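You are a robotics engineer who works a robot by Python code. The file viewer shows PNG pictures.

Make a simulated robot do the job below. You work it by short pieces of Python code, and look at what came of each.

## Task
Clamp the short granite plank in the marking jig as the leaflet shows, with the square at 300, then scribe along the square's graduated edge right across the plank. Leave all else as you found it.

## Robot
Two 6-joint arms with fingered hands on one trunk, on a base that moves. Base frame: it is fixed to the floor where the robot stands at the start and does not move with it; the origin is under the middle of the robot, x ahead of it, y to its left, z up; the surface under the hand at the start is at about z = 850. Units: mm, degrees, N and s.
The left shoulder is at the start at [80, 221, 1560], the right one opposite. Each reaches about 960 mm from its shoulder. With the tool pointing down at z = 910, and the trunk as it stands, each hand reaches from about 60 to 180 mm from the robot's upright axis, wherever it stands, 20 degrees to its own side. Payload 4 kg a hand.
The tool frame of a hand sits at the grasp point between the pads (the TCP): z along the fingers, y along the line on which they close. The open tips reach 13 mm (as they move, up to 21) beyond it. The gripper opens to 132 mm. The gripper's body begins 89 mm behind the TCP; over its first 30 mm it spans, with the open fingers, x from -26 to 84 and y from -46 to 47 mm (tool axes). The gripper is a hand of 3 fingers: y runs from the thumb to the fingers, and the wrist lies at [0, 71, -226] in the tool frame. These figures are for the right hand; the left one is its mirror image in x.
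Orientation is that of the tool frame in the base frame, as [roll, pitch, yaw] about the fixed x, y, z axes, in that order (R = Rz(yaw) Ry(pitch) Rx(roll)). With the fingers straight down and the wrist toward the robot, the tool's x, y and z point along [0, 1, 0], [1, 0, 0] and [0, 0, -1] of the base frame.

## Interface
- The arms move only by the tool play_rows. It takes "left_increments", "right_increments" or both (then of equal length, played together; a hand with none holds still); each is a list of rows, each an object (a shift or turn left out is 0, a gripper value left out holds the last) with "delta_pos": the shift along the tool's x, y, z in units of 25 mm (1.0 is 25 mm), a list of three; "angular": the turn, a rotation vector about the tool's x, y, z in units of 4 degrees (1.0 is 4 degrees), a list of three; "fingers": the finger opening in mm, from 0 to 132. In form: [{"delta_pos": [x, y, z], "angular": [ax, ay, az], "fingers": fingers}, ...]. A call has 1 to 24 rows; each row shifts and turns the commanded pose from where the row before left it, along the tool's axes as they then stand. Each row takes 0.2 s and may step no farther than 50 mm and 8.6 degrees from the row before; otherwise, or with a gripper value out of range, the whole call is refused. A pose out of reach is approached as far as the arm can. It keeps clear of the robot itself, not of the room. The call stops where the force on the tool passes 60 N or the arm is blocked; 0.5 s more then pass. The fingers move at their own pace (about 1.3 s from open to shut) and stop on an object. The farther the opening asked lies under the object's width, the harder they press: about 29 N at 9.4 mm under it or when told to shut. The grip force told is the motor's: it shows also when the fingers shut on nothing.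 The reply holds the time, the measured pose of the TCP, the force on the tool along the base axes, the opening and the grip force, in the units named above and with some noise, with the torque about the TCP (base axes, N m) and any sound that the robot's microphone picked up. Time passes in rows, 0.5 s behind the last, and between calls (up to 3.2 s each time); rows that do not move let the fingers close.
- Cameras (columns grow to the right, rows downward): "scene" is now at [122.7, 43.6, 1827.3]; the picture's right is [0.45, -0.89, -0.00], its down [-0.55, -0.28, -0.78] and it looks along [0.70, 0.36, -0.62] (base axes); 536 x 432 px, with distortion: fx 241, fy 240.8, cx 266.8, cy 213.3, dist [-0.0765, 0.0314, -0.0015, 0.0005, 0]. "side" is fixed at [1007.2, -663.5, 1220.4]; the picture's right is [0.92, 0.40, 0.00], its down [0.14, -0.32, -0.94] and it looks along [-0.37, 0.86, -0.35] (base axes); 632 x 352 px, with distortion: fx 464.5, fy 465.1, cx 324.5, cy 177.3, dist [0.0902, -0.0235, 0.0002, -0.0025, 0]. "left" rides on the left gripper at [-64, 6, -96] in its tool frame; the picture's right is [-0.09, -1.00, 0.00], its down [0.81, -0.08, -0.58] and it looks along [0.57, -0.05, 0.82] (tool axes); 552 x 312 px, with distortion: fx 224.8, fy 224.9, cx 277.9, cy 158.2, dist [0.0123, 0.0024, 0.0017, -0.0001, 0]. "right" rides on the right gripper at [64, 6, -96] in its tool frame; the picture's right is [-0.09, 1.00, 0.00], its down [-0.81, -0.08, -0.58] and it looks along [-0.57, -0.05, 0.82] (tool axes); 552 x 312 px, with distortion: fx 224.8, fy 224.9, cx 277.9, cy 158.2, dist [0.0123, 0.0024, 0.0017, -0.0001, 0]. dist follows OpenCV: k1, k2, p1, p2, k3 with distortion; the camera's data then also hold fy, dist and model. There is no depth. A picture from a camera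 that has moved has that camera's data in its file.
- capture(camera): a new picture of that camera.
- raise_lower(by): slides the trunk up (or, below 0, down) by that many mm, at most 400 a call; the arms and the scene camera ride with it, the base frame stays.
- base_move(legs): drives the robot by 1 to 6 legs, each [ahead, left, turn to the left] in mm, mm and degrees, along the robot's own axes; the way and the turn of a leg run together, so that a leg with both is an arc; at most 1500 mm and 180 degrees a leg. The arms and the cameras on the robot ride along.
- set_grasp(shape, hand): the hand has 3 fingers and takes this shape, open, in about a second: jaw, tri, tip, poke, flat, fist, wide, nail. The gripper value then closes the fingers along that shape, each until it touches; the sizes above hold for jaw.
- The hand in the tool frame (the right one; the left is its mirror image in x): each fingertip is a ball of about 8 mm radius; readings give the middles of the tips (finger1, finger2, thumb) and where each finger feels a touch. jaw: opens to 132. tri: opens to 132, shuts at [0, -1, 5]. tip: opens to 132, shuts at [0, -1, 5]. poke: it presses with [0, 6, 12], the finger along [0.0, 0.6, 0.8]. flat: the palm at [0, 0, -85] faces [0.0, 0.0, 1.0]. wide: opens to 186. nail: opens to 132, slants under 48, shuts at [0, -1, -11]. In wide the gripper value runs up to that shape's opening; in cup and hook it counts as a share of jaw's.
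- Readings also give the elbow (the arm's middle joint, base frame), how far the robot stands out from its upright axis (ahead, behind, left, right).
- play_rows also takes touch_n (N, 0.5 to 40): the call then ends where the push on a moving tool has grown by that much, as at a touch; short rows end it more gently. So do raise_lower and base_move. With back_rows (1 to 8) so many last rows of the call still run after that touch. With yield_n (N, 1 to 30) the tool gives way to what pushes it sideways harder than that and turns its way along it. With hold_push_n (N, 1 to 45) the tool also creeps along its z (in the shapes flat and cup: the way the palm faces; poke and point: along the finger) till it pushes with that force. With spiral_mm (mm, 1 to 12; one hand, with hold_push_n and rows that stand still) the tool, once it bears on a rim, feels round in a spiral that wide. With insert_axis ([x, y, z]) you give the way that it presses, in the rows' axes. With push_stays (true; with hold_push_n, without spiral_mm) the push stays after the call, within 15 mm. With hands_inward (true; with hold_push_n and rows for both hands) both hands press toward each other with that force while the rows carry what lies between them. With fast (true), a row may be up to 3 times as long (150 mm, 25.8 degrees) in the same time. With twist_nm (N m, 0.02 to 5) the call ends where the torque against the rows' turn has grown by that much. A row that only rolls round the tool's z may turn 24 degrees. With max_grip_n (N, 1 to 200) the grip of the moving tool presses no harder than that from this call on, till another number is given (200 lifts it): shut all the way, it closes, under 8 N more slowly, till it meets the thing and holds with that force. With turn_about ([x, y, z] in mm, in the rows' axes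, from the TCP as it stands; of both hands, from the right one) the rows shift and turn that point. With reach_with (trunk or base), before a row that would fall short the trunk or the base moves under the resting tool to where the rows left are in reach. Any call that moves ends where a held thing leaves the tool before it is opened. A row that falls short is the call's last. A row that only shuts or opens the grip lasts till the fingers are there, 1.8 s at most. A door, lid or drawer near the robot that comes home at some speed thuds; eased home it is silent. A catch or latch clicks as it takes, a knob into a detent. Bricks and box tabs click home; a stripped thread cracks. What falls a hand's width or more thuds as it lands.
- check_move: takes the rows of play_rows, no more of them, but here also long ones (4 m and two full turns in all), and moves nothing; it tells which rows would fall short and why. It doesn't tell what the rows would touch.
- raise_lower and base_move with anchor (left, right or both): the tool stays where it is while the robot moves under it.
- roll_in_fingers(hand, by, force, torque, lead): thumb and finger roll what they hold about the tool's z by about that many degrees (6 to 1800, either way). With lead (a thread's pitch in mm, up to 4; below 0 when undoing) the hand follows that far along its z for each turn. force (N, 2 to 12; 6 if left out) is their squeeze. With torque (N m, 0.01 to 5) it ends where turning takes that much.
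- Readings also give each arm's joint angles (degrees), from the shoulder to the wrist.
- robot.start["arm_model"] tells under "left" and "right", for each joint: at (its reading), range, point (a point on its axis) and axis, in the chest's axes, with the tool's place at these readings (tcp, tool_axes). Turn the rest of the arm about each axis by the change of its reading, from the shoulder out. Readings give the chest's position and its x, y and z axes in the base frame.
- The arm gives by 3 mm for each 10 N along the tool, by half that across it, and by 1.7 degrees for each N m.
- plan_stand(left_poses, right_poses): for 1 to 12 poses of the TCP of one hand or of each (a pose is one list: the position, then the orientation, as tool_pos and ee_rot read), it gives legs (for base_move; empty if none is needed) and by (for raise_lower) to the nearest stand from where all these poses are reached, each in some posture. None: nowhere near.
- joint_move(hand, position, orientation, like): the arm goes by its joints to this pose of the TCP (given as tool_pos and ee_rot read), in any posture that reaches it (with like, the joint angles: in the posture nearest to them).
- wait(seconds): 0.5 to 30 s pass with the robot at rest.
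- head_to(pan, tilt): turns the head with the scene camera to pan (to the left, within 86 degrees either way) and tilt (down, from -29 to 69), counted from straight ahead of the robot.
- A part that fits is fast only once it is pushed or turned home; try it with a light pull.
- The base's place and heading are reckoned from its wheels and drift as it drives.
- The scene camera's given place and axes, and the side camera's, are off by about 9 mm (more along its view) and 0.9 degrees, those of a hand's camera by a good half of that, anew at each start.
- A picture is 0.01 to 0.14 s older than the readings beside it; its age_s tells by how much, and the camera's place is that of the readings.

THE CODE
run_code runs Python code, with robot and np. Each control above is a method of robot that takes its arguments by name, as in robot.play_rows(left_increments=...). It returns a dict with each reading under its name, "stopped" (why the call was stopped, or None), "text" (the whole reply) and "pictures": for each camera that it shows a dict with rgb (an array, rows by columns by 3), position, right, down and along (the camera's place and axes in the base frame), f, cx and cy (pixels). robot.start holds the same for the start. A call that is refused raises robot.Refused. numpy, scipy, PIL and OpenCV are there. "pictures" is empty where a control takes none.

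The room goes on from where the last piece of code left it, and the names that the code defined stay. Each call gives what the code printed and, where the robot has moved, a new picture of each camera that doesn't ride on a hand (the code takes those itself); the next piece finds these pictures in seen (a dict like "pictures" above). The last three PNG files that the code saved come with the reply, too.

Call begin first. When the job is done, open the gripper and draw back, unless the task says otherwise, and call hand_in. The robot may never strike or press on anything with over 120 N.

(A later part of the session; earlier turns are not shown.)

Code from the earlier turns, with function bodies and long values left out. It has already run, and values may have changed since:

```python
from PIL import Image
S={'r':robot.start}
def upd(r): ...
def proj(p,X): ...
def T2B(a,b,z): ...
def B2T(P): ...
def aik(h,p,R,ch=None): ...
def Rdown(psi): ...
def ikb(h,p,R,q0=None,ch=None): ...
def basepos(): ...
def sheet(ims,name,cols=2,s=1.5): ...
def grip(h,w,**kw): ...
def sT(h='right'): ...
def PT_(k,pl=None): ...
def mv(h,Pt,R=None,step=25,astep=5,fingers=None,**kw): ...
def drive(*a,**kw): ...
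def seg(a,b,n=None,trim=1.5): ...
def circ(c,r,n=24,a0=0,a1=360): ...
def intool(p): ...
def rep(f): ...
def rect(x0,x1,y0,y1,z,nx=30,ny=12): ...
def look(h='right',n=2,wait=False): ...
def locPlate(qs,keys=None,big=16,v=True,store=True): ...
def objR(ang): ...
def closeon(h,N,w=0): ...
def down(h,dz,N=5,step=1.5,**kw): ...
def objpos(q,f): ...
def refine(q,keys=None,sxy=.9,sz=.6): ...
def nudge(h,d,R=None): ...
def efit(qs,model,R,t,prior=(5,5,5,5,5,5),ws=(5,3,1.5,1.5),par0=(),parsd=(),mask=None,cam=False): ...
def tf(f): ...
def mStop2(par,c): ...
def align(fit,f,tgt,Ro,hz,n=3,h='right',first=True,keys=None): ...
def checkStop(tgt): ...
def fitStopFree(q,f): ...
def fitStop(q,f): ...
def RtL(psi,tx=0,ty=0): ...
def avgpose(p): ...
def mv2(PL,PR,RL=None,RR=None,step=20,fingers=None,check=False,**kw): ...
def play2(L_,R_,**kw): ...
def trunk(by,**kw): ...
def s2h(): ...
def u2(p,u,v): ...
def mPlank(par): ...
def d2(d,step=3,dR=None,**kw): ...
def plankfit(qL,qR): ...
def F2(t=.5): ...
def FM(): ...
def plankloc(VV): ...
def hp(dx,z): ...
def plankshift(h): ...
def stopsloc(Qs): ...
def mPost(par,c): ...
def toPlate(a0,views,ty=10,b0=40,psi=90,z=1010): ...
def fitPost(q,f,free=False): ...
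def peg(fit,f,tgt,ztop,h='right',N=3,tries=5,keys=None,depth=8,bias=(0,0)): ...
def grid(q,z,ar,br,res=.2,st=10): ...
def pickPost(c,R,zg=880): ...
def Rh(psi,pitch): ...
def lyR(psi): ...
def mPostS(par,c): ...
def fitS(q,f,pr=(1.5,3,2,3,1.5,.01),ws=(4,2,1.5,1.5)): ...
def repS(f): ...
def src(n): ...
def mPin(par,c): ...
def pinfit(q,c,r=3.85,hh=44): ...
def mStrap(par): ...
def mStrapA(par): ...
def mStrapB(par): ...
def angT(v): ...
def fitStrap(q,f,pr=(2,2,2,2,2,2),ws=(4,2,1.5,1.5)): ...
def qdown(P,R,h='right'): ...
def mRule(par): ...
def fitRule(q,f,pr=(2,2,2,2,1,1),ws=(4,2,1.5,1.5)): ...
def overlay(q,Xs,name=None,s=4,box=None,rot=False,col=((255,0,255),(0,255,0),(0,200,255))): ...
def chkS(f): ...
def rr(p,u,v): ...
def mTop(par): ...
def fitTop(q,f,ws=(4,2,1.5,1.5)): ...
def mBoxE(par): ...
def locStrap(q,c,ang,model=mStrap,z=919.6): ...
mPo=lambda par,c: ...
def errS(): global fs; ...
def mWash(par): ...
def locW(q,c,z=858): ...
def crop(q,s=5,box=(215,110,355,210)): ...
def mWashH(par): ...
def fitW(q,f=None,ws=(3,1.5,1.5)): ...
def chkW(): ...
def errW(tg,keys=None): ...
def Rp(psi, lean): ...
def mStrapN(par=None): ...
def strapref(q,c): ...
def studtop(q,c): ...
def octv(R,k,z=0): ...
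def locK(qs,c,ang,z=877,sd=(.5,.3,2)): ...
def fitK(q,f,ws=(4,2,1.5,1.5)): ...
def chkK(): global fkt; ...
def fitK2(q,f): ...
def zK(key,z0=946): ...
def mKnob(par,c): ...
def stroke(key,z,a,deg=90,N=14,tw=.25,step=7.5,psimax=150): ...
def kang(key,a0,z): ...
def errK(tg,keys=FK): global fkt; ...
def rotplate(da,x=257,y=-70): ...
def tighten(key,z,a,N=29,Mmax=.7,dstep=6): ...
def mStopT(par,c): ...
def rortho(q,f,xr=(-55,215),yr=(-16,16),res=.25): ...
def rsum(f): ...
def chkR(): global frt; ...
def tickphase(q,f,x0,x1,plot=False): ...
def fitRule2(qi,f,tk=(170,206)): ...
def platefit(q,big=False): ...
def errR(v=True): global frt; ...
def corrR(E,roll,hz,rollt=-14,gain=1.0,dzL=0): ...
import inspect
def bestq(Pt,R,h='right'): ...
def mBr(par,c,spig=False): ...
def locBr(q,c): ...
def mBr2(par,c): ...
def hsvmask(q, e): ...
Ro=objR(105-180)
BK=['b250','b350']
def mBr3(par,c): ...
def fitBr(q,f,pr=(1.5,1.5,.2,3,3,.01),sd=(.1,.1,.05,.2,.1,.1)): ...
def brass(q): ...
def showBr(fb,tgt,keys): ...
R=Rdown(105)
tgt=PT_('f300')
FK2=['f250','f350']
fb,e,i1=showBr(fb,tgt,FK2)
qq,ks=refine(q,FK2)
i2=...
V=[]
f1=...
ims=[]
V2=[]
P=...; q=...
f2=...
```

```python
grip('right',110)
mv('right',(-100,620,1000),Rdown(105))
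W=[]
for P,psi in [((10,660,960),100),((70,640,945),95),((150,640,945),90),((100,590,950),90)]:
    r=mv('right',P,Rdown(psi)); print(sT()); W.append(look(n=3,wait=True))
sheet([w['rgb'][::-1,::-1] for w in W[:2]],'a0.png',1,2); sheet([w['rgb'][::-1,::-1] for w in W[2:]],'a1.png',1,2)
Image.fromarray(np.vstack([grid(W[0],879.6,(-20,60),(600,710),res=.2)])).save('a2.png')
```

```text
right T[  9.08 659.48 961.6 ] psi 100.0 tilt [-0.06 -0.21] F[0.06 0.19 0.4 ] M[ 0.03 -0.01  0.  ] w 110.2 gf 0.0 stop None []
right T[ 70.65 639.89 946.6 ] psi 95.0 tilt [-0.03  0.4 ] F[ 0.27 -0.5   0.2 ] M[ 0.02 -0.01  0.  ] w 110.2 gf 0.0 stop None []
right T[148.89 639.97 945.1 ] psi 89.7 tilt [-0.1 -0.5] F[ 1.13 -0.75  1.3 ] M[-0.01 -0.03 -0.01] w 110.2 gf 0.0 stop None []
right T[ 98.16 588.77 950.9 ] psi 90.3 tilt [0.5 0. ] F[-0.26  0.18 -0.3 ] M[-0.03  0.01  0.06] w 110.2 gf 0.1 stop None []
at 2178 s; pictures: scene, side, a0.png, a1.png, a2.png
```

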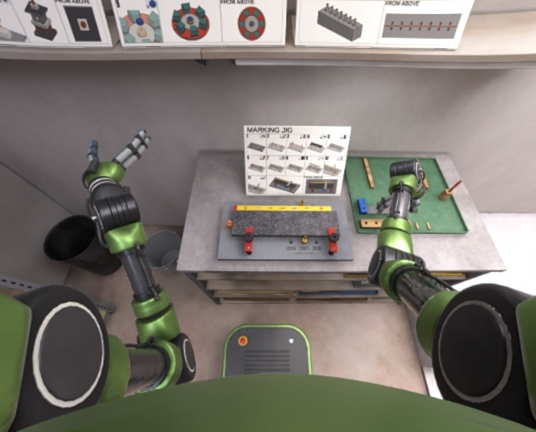

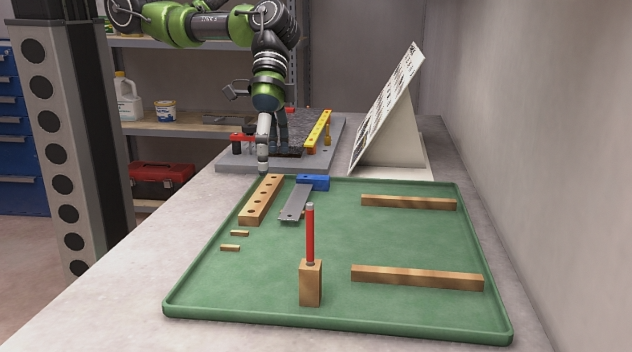

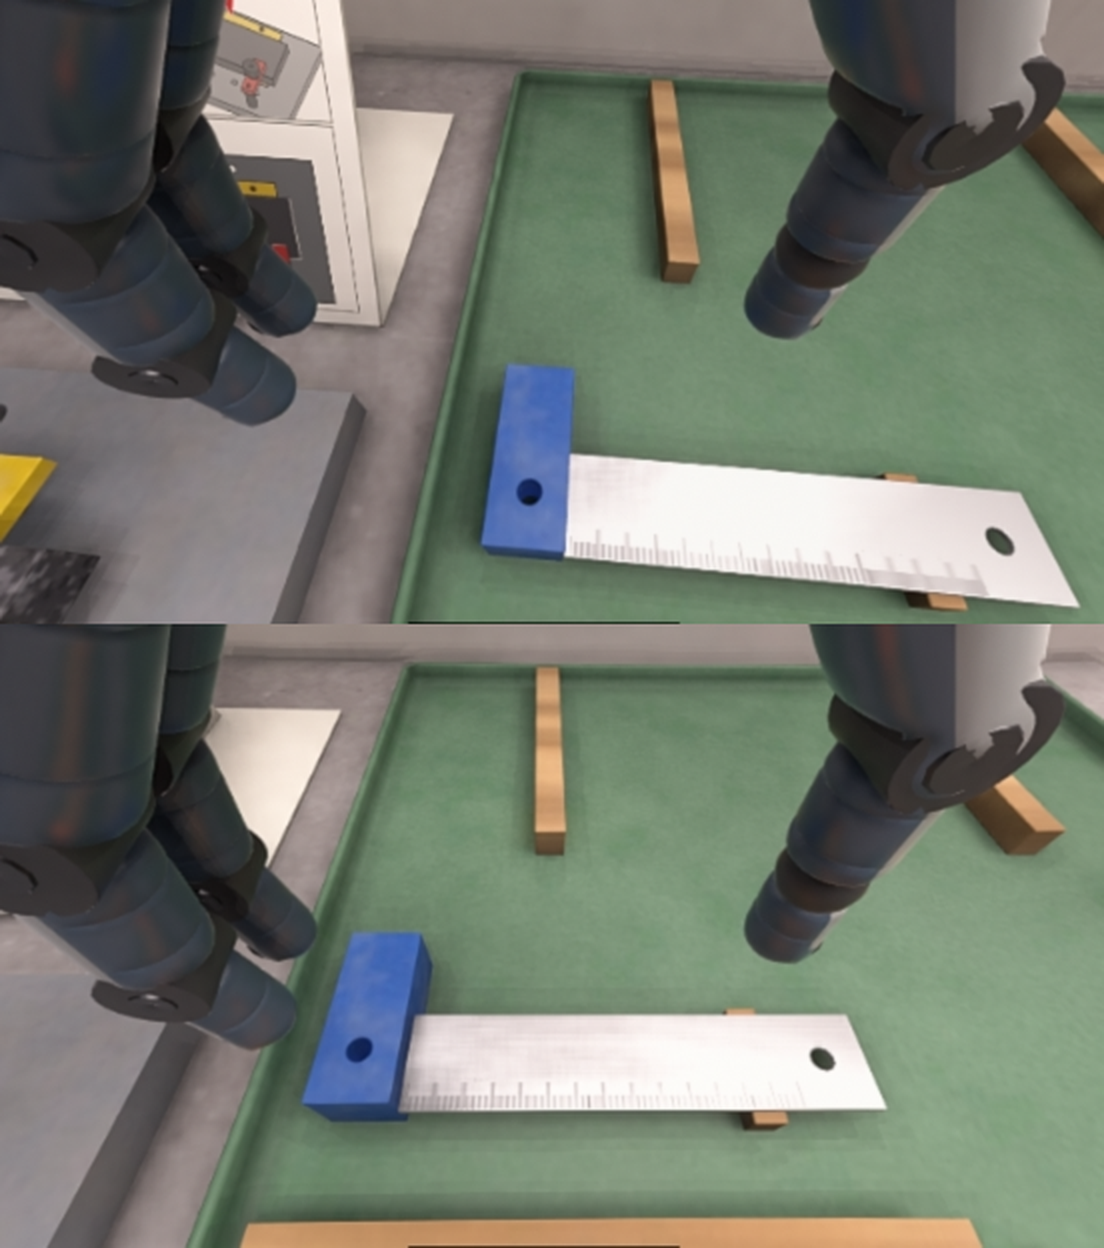

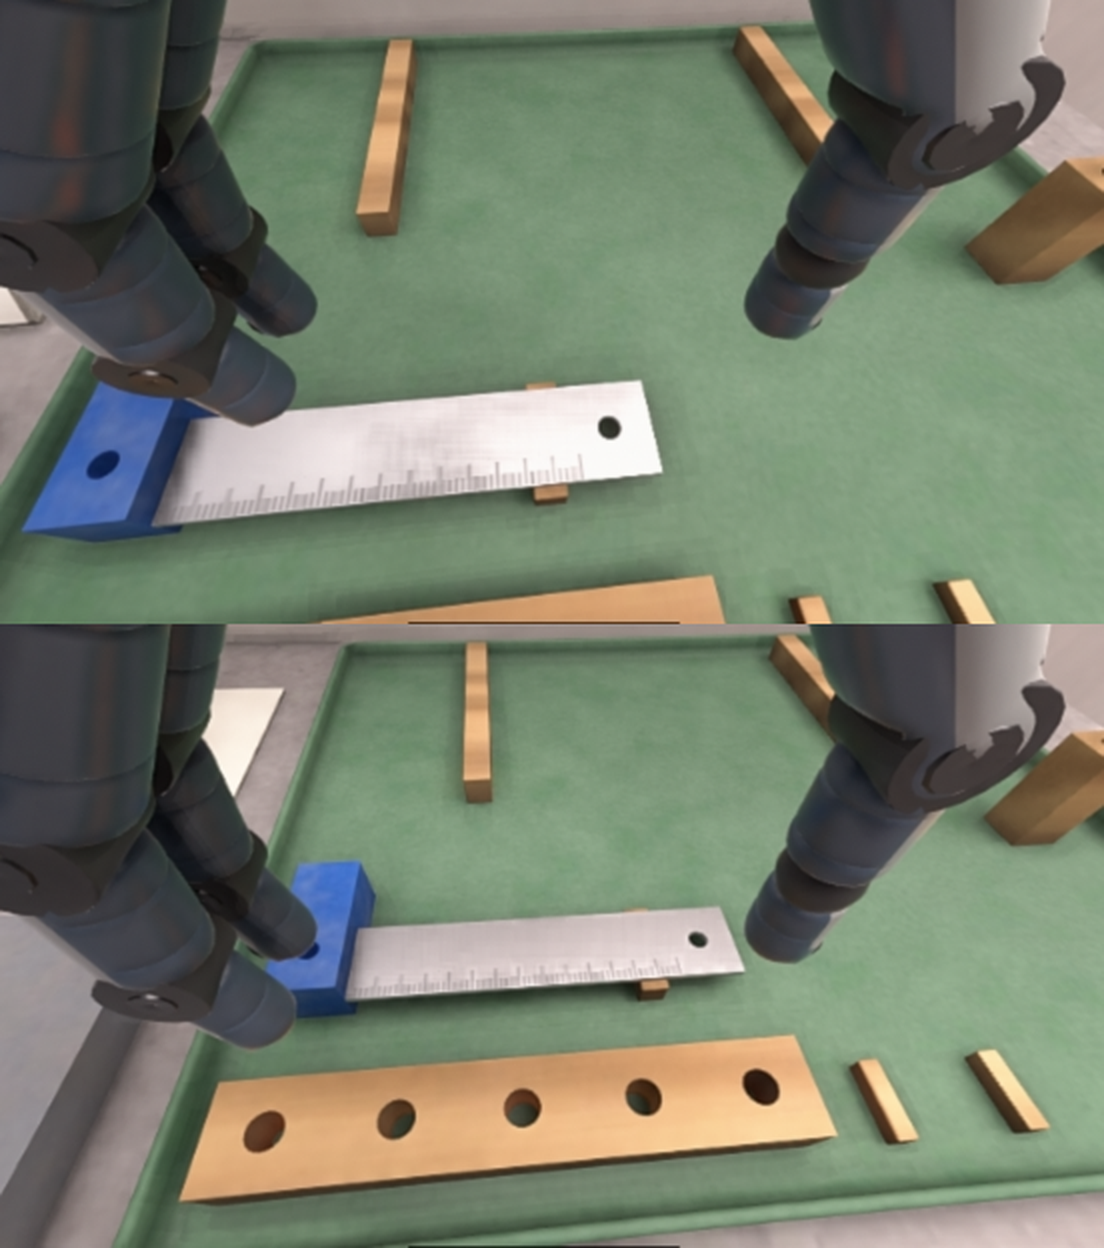

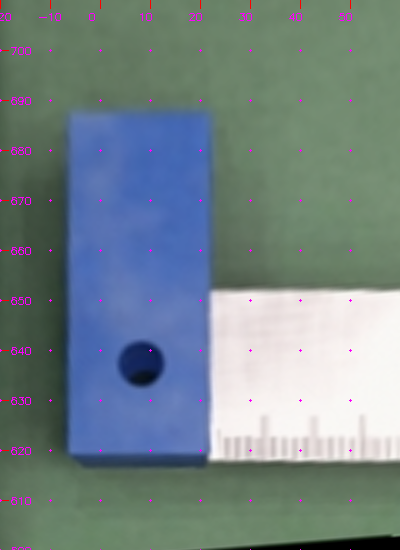

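```python
def mSq(par):
    w,y0,y1,zb,bw,L,d,r1,r2=par
    E=rect(-w,w,-y0,y1,0,10,24)+[circ((0,0,0),r1,20),circ((d,0,-zb),r2,20)]
    E+=[seg((w+8,-y0,-zb),(L,-y0,-zb),50),seg((w+8,bw,-zb),(L,bw,-zb),50),seg((L,-y0,-zb),(L,bw,-zb),14)]
    return E
SP=(14,18,50,10.5,18,183,168,4.5,4.5)
fq=efit(W,mSq,objR(0),T2B(8.2,637.5,879.6),prior=(2,2,1,.3,.3,1),ws=(5,3,1.5,1.5),par0=SP,parsd=(1,1,1,2,1,3,2,.5,.5))
print(tf(fq),angT(fq['R'][:,0]),fq['x'],fq['par'],fq['med'],fq['inl'])
sheet([overlay(W[i],fq['Xs'][i],s=2,box=(0,0,552,200),rot=True) for i in range(4)],'a0.png',1,1)
s=robot.capture(camera='side')['pictures']['side']
Image.fromarray(s['rgb'][165:235,265:345]).resize((1120,980),Image.LANCZOS).save('a1.png')
```

```text
[  7.88 636.79 881.24] -0.04594005976255809 [-0.32 -0.71  1.64  0.69 -0.15 -0.05] [ 14.02  17.91  49.72  12.43  18.21 185.05 168.91   4.43   4.29] 0.2512111232713024 0.6783980582524272
at 2178 s; pictures: a0.png, a1.png
```

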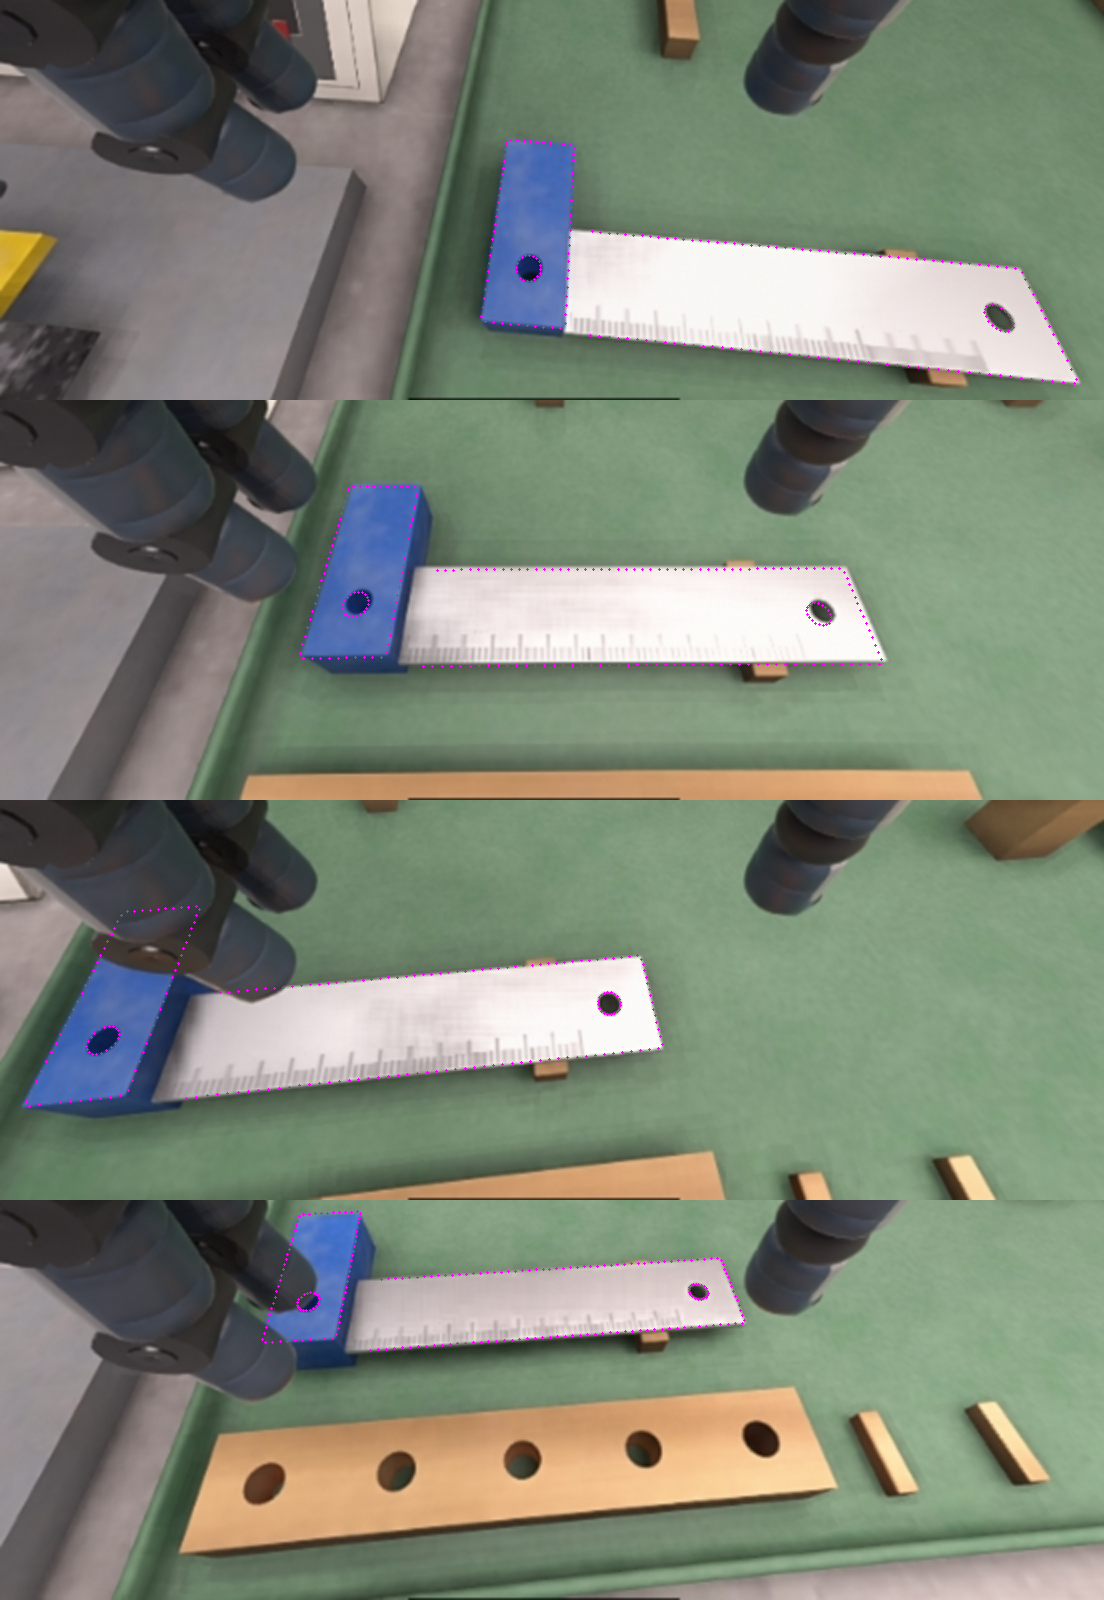

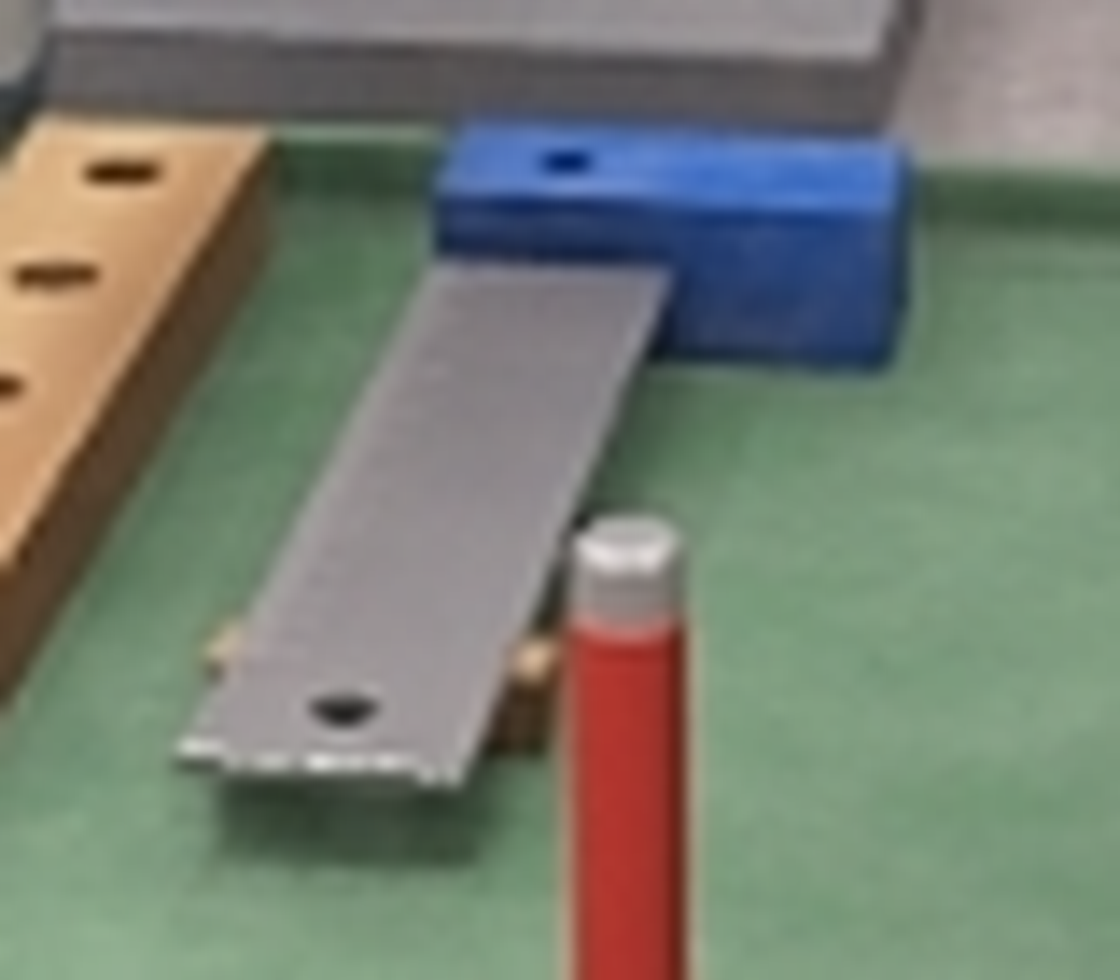

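```python
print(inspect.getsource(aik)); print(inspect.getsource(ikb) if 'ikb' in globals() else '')
print(basepos(),S['r']['chest position'])
def iksh(Pt,R,da=0,db=0,dz=0,h='right'):
    o=[(np.round(q_).astype(int).tolist(),round(float(m),1)) for q_,m in aik(h,T2B(Pt[0]-da,Pt[1]-db,Pt[2]-dz),R) if q_[5]<0]; return o[:1]
for da,db,dz in [(70,0,0),(100,0,0),(100,0,-80),(140,0,-80),(100,40,-80),(140,-40,-80)]:
    print(da,db,dz)
    print('  pick',iksh((8,665,875),Rp(90,7),da,db,dz))
    for z in (990,915): print('  put',z,iksh((-286,482,z),Rp(180,7),da,db,dz),iksh((-286,482,z),Rp(160,7),da,db,dz))
```

```text
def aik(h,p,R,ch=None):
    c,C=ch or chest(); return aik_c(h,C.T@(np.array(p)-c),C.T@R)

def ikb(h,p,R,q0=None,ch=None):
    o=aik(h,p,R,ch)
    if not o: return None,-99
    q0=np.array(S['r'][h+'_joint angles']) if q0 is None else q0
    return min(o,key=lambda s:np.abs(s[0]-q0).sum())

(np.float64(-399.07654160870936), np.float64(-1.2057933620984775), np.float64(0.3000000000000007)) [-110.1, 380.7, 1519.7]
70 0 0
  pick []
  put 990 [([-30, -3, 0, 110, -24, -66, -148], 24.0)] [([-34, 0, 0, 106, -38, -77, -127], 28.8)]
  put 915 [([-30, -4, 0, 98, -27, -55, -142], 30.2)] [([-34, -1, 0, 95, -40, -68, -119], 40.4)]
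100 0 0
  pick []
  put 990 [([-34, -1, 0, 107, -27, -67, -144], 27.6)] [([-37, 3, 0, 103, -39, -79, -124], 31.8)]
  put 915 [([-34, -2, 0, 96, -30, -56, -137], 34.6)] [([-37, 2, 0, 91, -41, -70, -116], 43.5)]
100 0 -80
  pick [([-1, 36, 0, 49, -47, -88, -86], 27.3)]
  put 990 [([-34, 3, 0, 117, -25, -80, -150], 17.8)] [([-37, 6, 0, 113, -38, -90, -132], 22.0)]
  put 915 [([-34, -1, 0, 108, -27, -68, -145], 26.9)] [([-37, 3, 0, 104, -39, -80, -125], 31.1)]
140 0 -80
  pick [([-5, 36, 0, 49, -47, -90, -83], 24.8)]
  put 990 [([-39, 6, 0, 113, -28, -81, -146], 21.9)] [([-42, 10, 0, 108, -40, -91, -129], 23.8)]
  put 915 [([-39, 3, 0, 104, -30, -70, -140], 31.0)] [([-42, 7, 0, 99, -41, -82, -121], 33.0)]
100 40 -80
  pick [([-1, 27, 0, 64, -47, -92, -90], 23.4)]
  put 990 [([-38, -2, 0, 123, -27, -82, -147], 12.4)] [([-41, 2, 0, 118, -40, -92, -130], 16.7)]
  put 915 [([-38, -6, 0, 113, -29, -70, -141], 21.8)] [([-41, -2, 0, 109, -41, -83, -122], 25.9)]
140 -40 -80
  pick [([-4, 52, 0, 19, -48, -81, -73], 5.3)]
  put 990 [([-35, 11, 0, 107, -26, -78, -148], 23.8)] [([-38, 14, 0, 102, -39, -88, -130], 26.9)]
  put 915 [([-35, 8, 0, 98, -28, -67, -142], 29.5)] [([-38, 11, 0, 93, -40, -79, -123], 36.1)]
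at 2178 s; pictures: none, as the robot has not moved
```

```python
mv('right',(0,560,1020),Rdown(100)); grip('right',60)
trunk(-80,anchor='right'); drive(-300,20); print(basepos(),sT())
mv('right',(-120,520,1020),Rdown(130)); 
mv('right',(-284,490,1000),Rp(180,7)); print(sT(),S['r']['right_joint angles']); q1=look(n=3,wait=True)
mv('right',(-250,490,1000),Rdown(130)); q2=look(n=3,wait=True)
mv('right',(-250,630,1000),Rdown(120)); q3=look(n=3,wait=True)
HK=['f250','f350','b250','b350']; locPlate([q1,q2,q3],keys=HK)
sheet([q1['rgb'][::-1,::-1],q2['rgb'][::-1,::-1]],'a0.png',1,2)
```

```text
trunk 1441.9 None []
base [-301.6   20.2    0.3] None []
(np.float64(-301.5861571665002), np.float64(20.186376731425586), np.float64(0.3000000000000007)) right T[  95.79  580.4  1021.  ] psi 99.7 tilt [-0.02  0.1 ] F[-0.25 -0.13 -0.7 ] M[ 0.   -0.03  0.02] w 60.4 gf 0.0 stop None []
right T[-284.5   488.41 1000.6 ] psi -179.5 tilt [-0.36  6.68] F[-0.2  -0.67  0.  ] M[0.   0.   0.02] w 60.4 gf 0.1 stop None [] [-34.6, 0.5, 0.0, 121.8, -24.4, -81.6, -150.9]
 view 0 ['f250'] mean [ 0.09 -0.53] sd [0. 0.]
 view 1 ['f250', 'f350'] mean [0.   0.35] sd [0.06 0.23]
 view 2 ['b250', 'b350'] mean [-0.05 -0.1 ] sd [0.05 0.26]
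plate [-539.4   552.57   -0.18] change [ 0.29  0.55 -0.33]
at 2197 s; pictures: scene, side, a0.png
```

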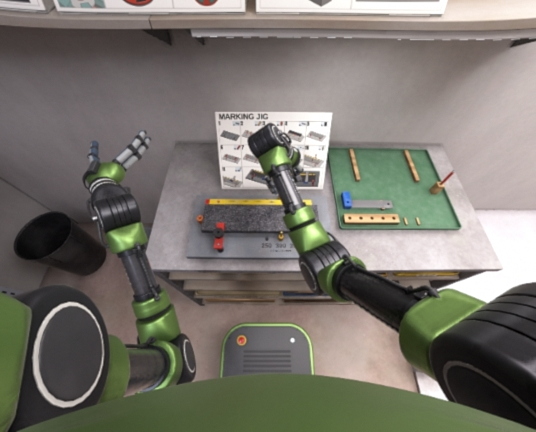

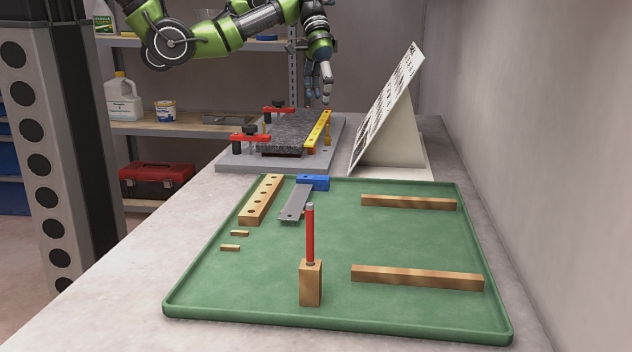

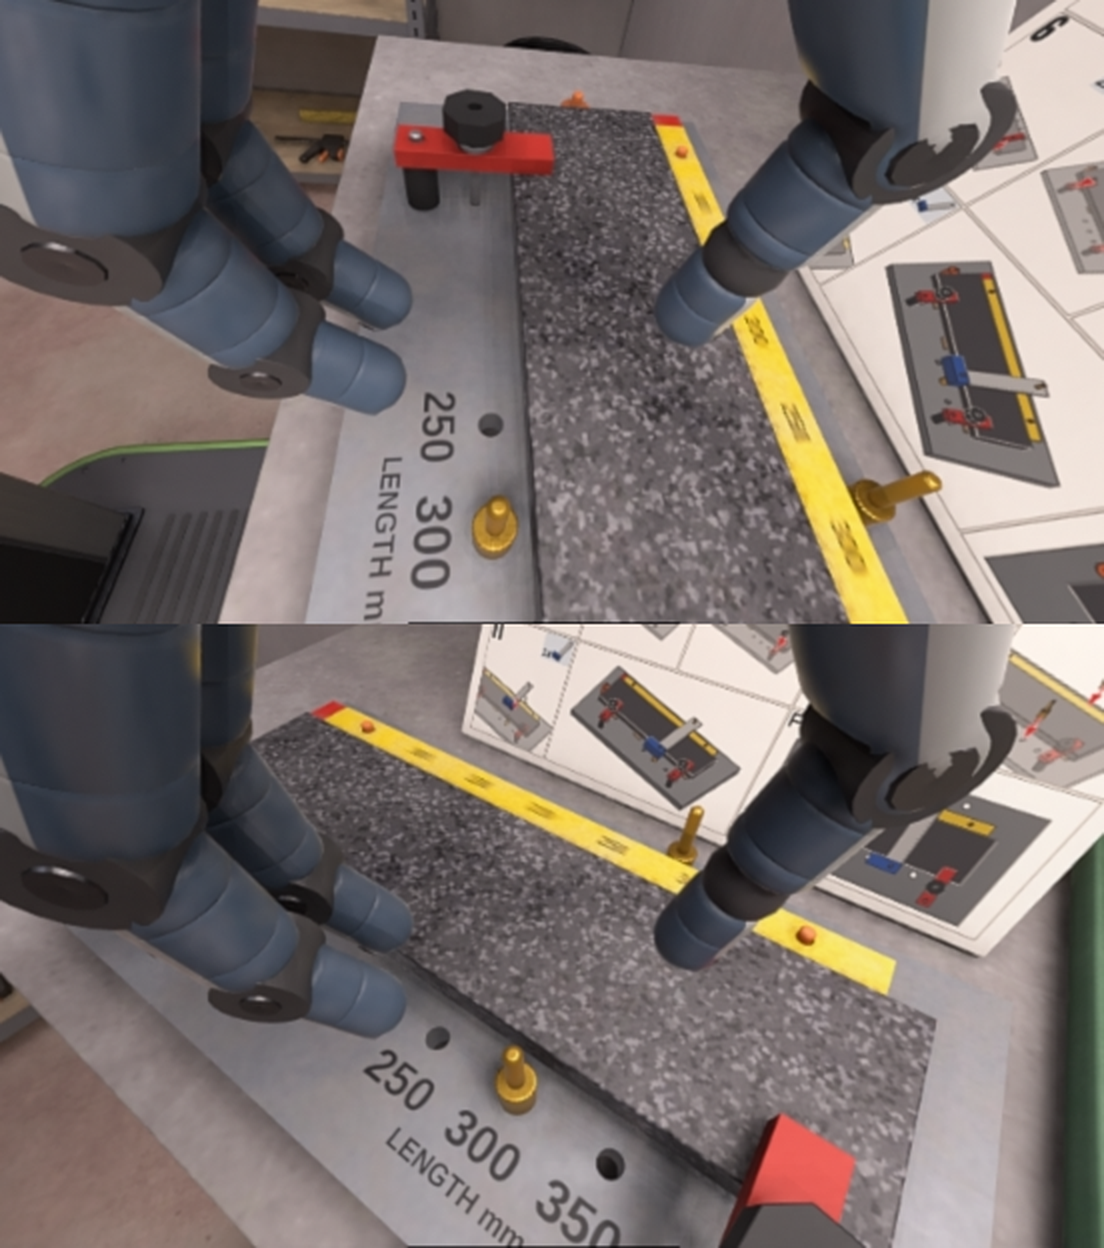

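```python
SP=(14,18,49.9,11.2,18,184.2,168.1,4.43,4.35)
def locSq(qs,f,pr=(3,3,.5,.2,.2,1)):
    g=efit(qs,mSq,f['R'],f['t'],prior=pr,ws=(6,3,1.5,1.5),par0=SP,parsd=(.1,.1,.2,.6,.1,.3,.1,.1,.1))
    print('sq',tf(g),round(angT(g['R'][:,0]),2),g['par'],round(g['med'],2),round(g['inl'],2)); return g
mv('right',(-80,630,1010),Rdown(100)); R=Rp(90,7)
mv('right',(8,665,950),R); grip('right',37); q=look(n=3,wait=True)
fq=locSq(q,dict(R=objR(0),t=T2B(7.9,636.8,880.6)))
def gripP(fq,z): 
    c=B2T(fq['t']+fq['R']@[0.3,29,-9]); return c-B2T(R@[0,-.5,4.3])+[0,0,z]
R=Rp(90+angT(fq['R'][:,0]),7)
mv('right',gripP(fq,28),R); q=look(n=3,wait=True); fq=locSq(q,fq)
i1=overlay(q,fq['X'],s=2,box=(0,0,552,312),rot=True)
mv('right',gripP(fq,14),R,step=5); r=mv('right',gripP(fq,0),step=1.5,touch_n=3); print(sT())
q=look(n=3,wait=True); fq=locSq(q,fq); print('in tool',q['tR'].T@(fq['t']+fq['R']@[0,29,-9]-q['tp']))
sheet([i1,overlay(q,fq['X'],s=2,box=(0,0,552,312),rot=True)],'a0.png',1,1); print(sT())
```

```text
sq [  9.37 637.62 880.75] -0.13 [ 14.01  17.96  49.8   11.    17.97 184.17 168.12   4.43   4.3 ] 0.12 0.97
sq [  9.05 636.91 881.65] -0.21 [ 14.01  17.94  50.13  11.18  17.98 184.24 168.11   4.44   4.28] 0.12 0.94
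right T[ 10.41 665.03 877.7 ] psi 90.1 tilt [7.08 0.21] F[1.26 0.04 1.7 ] M[-0.05  0.11  0.02] w 36.7 gf 0.0 stop None ['right_touch: [[11.1, 37.4, 4.7], [-11.8, 38.2, 4.1], -]']
sq [  9.2  636.52 881.5 ] -0.14 [ 14.02  17.93  49.93  11.23  18.01 184.2  168.1    4.44   4.35] 0.13 0.87
in tool [-0.43  1.64  5.33]
right T[ 10.44 665.13 877.4 ] psi 90.1 tilt [6.98 0.21] F[ 1.07 -0.25  2.26] M[ 0.01  0.05 -0.04] w 36.4 gf 0.0 stop None ['right_touch: [[11.3, 37.8, 3.1], [-12.7, 37.9, 3.6], -]']
at 2207 s; pictures: scene, side, a0.png
```

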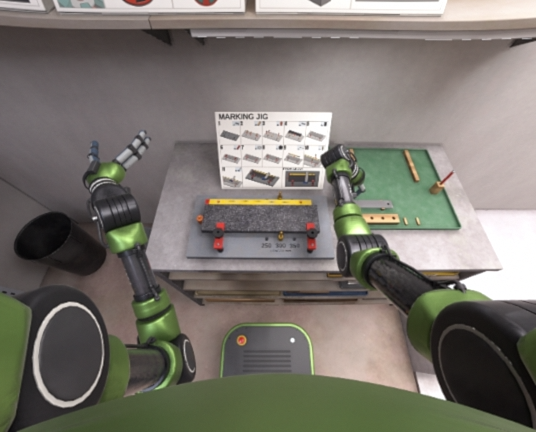

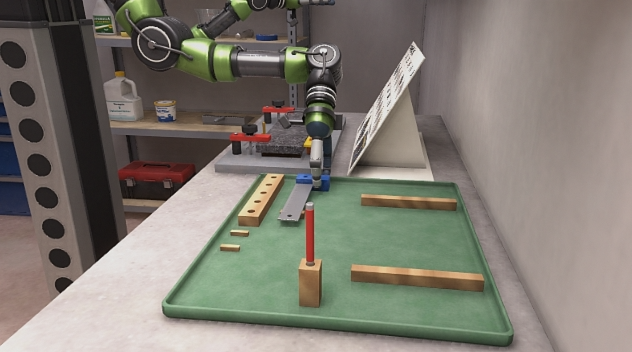

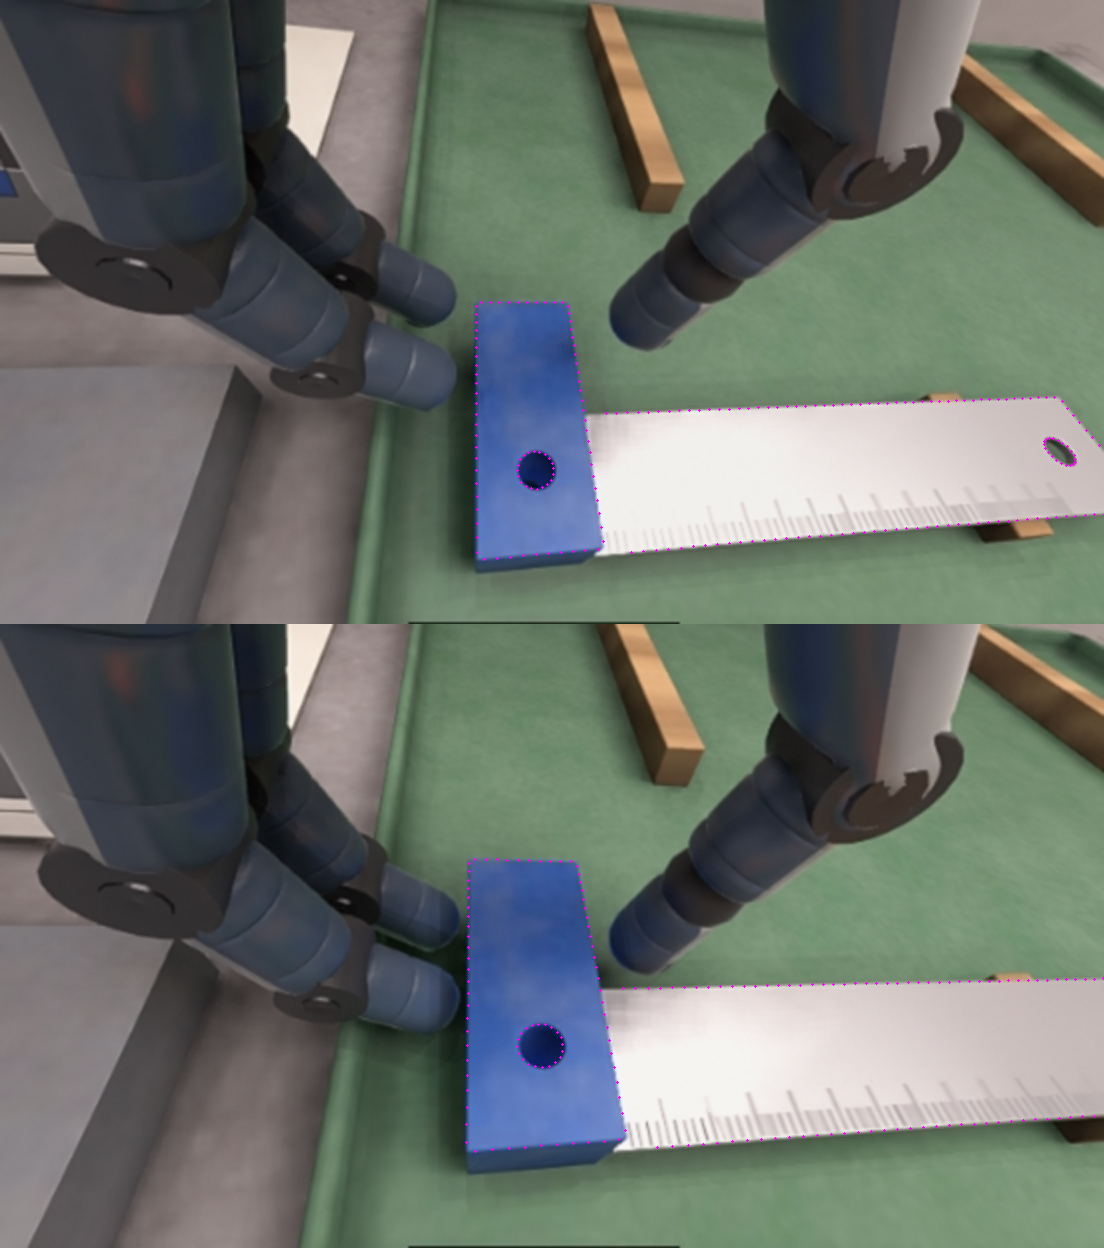

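```python
grip('right',32); print(sT())
nudge('right',(-1,0,0)); r=down('right',2.2,N=2.5,step=.7); print(sT())
q=look(n=3,wait=True); fq=locSq(q,fq); print('in tool',q['tR'].T@(fq['t']+fq['R']@[0,29,-9]-q['tp'])); print(sT())
closeon('right',22); print(S['r']['right_fingertips'])
def fitSq(q,f,pr=(1,1,1,2,2,1)):
    return efit(intool(q),mSq,f['R'],f['t'],prior=pr,ws=(5,3,1.5,1.5),par0=SP,parsd=(.03,.03,.1,.1,.03,.1,.05,.05,.05))
def inh(q,f): return dict(R=q['tR'].T@f['R'],t=q['tR'].T@(f['t']-q['tp']))
def errSq(q,f,ang=0):
    Rw=q['tR']@f['R']; x=B2T(Rw[:,0]); y=B2T(Rw[:,1])
    print('  sq at',objpos(q,f),'yaw %.2f'%(np.degrees(np.arctan2(x[1],x[0]))-ang),'blade rise %.2f'%np.degrees(np.arcsin(x[2])),'stock rise %.2f'%np.degrees(np.arcsin(y[2])),'grip pt',f['t']+f['R']@[0,29,-9],'med %.2f inl %.2f'%(f['med'],f['inl']))
fs=inh(q,fq); q=look(n=3); fs=fitSq(q,fs); errSq(q,fs)
r=down('right',-8,N=0,step=1.5); upd(robot.wait(seconds=2)); print(sT()); print(S['r']['right_fingertips'])
q=look(n=3); fs=fitSq(q,fs); errSq(q,fs)
overlay(intool(q),fs['X'],'a0.png',s=2,box=(0,0,552,312),rot=True)
s=robot.capture(camera='side')['pictures']['side']
Image.fromarray(s['rgb'][155:235,265:345]).resize((800,800),Image.LANCZOS).save('a1.png')
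```

```text
right T[ 10.89 664.89 877.3 ] psi 89.7 tilt [ 6.98 -0.33] F[0.2  0.1  0.39] M[-0.02 -0.    0.05] w 32.0 gf 0.0 stop None []
right T[  7.89 665.67 876.4 ] psi 89.6 tilt [ 6.98 -0.35] F[-0.27  0.5   1.6 ] M[-0.03  0.04  0.03] w 30.6 gf 0.1 stop None ['right_touch: [[12.3, 37.3, 1.9], [-13.0, 37.1, 2.9], -]']
sq [  8.81 636.47 880.8 ] -0.28 [ 14.    17.91  49.81  11.31  18.02 184.2  168.1    4.44   4.35] 0.12 0.87
in tool [ 0.13 -0.48  4.18]
right T[  7.89 665.67 876.3 ] psi 89.6 tilt [ 6.78 -0.35] F[ 0.96 -0.12  2.17] M[-0.02  0.07  0.01] w 30.6 gf 0.1 stop None ['right_touch: [[13.0, 36.9, 2.7], [-12.0, 36.9, 1.9], -]']
right T[  8.44 666.13 875.4 ] psi 89.6 tilt [ 6.68 -0.44] F[ 0.08 -0.21  0.07] M[0.01 0.07 0.04] w 24.8 gf 21.4 stop None ['right_touch: [[11.4, 15.1, 4.7], [-13.2, 15.2, 6.4], [0.2, -14.3, 3.5]]']
[[12.6, 20.5, 5.6], [-11.8, 20.0, 4.5], [-0.3, -18.4, 3.1]]
  sq at [  8.11 636.97 881.58] yaw -0.22 blade rise 1.02 stock rise -0.19 grip pt [0.02 0.55 2.82] med 0.12 inl 0.86
right T[ 10.01 663.69 882.2 ] psi 89.7 tilt [ 6.88 -0.33] F[-0.1   0.1  -1.92] M[0.05 0.08 0.02] w 25.4 gf 22.1 stop None ['right_touch: [[11.0, 15.1, 5.0], [-12.0, 15.9, 5.1], [-0.1, -13.9, 2.6]]']
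[[12.6, 20.5, 5.6], [-11.8, 20.0, 4.5], [0.0, -20.0, 3.0]]
  sq at [  8.66 635.73 888.2 ] yaw -0.17 blade rise 0.89 stock rise 1.60 grip pt [0.03 0.4  2.8 ] med 0.12 inl 0.88
at 2217 s; pictures: scene, side, a0.png, a1.png
```

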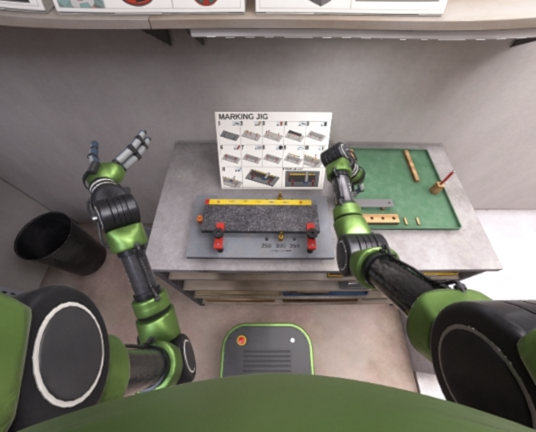

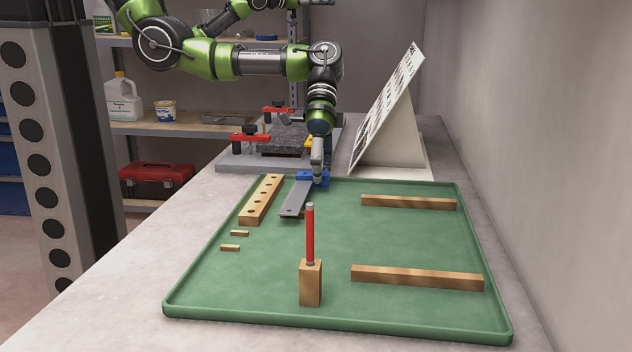

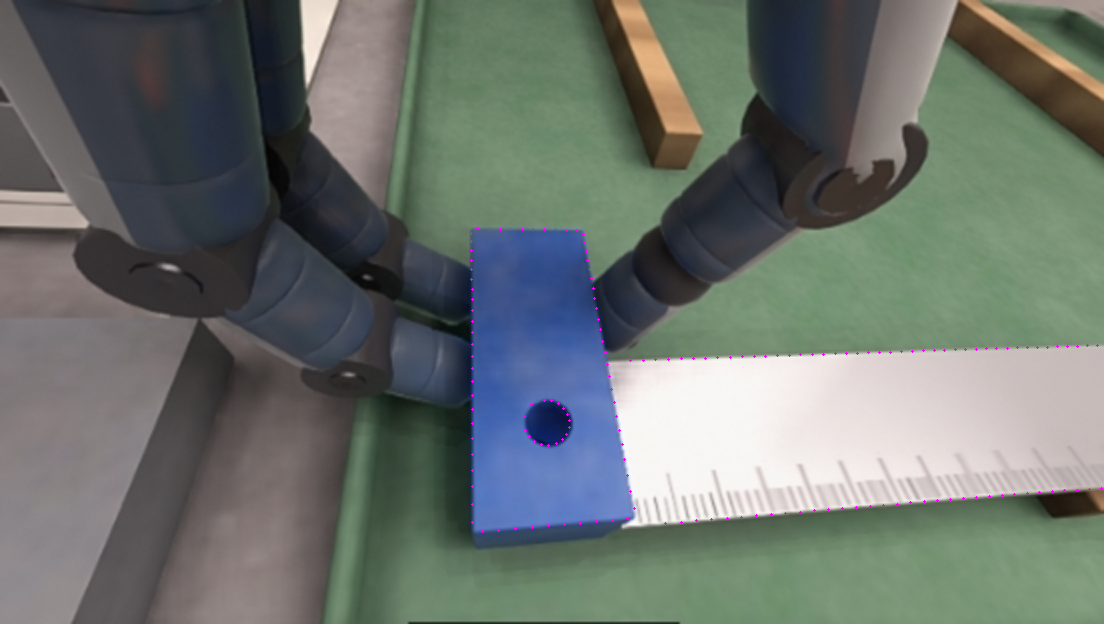

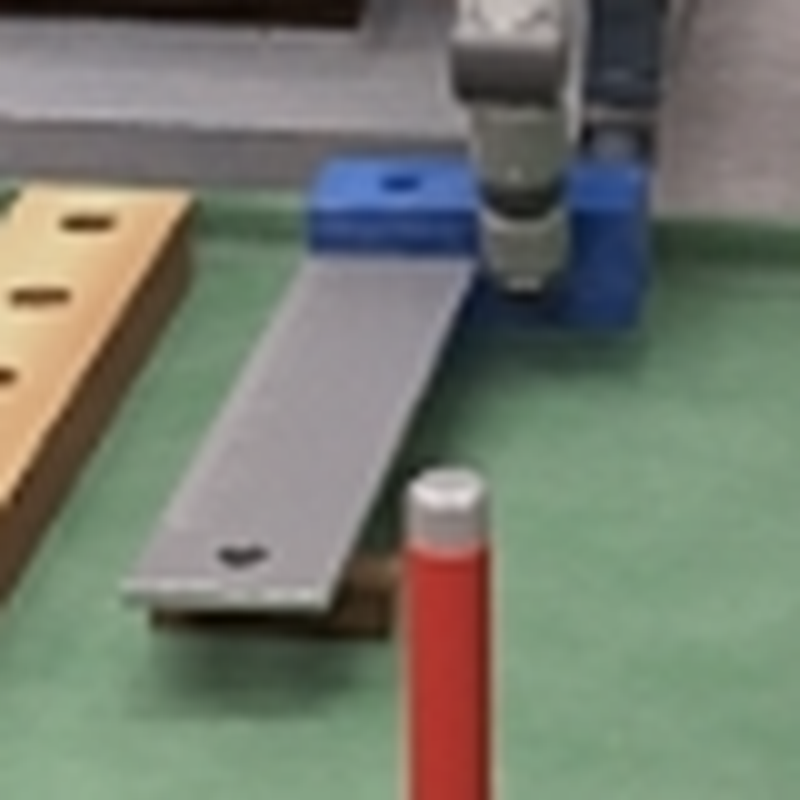

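```python
upd(robot.wait(seconds=6)); q=look(n=3); fs=fitSq(q,fs); errSq(q,fs)
down('right',-30,N=0,step=3); down('right',-80,N=0,step=8); q=look(n=3,wait=True); fs=fitSq(q,fs); errSq(q,fs); print(sT())
mv('right',(-40,560,995),step=10); q=look(n=3,wait=True); fs=fitSq(q,fs); errSq(q,fs)
mv('right',(-180,500,995),Rp(135,7),step=10,astep=2.5); q=look(n=3,wait=True); fs=fitSq(q,fs); errSq(q,fs,45); print(sT())
overlay(intool(q),fs['X'],'a0.png',s=2,box=(0,0,552,312),rot=True)
```

```text
sq at [  9.   635.7  888.13] yaw -0.04 blade rise 0.61 stock rise 1.74 grip pt [0.04 0.16 2.82] med 0.12 inl 0.90
  sq at [  8.8  637.32 999.92] yaw 0.11 blade rise 0.15 stock rise 1.54 grip pt [0.07 0.1  2.73] med 0.15 inl 0.77
right T[  9.51 666.23 994.1 ] psi 89.7 tilt [ 6.88 -0.33] F[-0.15  0.35 -2.04] M[0.02 0.07 0.01] w 25.2 gf 21.9 stop None ['right_touch: [[11.2, 15.9, 4.7], [-12.1, 15.0, 5.3], [0.6, -13.8, 3.3]]']
  sq at [-38.43 530.23 999.38] yaw 0.02 blade rise -2.68 stock rise 1.39 grip pt [-0.04 -1.29  3.02] med 0.13 inl 0.88
  sq at [-157.6   481.8  1001.74] yaw 0.44 blade rise -0.91 stock rise 1.79 grip pt [-0.03 -0.27  3.2 ] med 0.13 inl 0.83
right T[-179.15  501.12  997.1 ] psi 135.0 tilt [4.87 4.73] F[-0.28  0.06 -2.64] M[-0.03  0.06  0.  ] w 24.4 gf 22.3 stop None ['right_touch: [[11.3, 14.2, 4.8], [-11.5, 15.4, 5.0], [-0.1, -13.3, 3.1]]']
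at 2236 s; pictures: scene, side, a0.png
```

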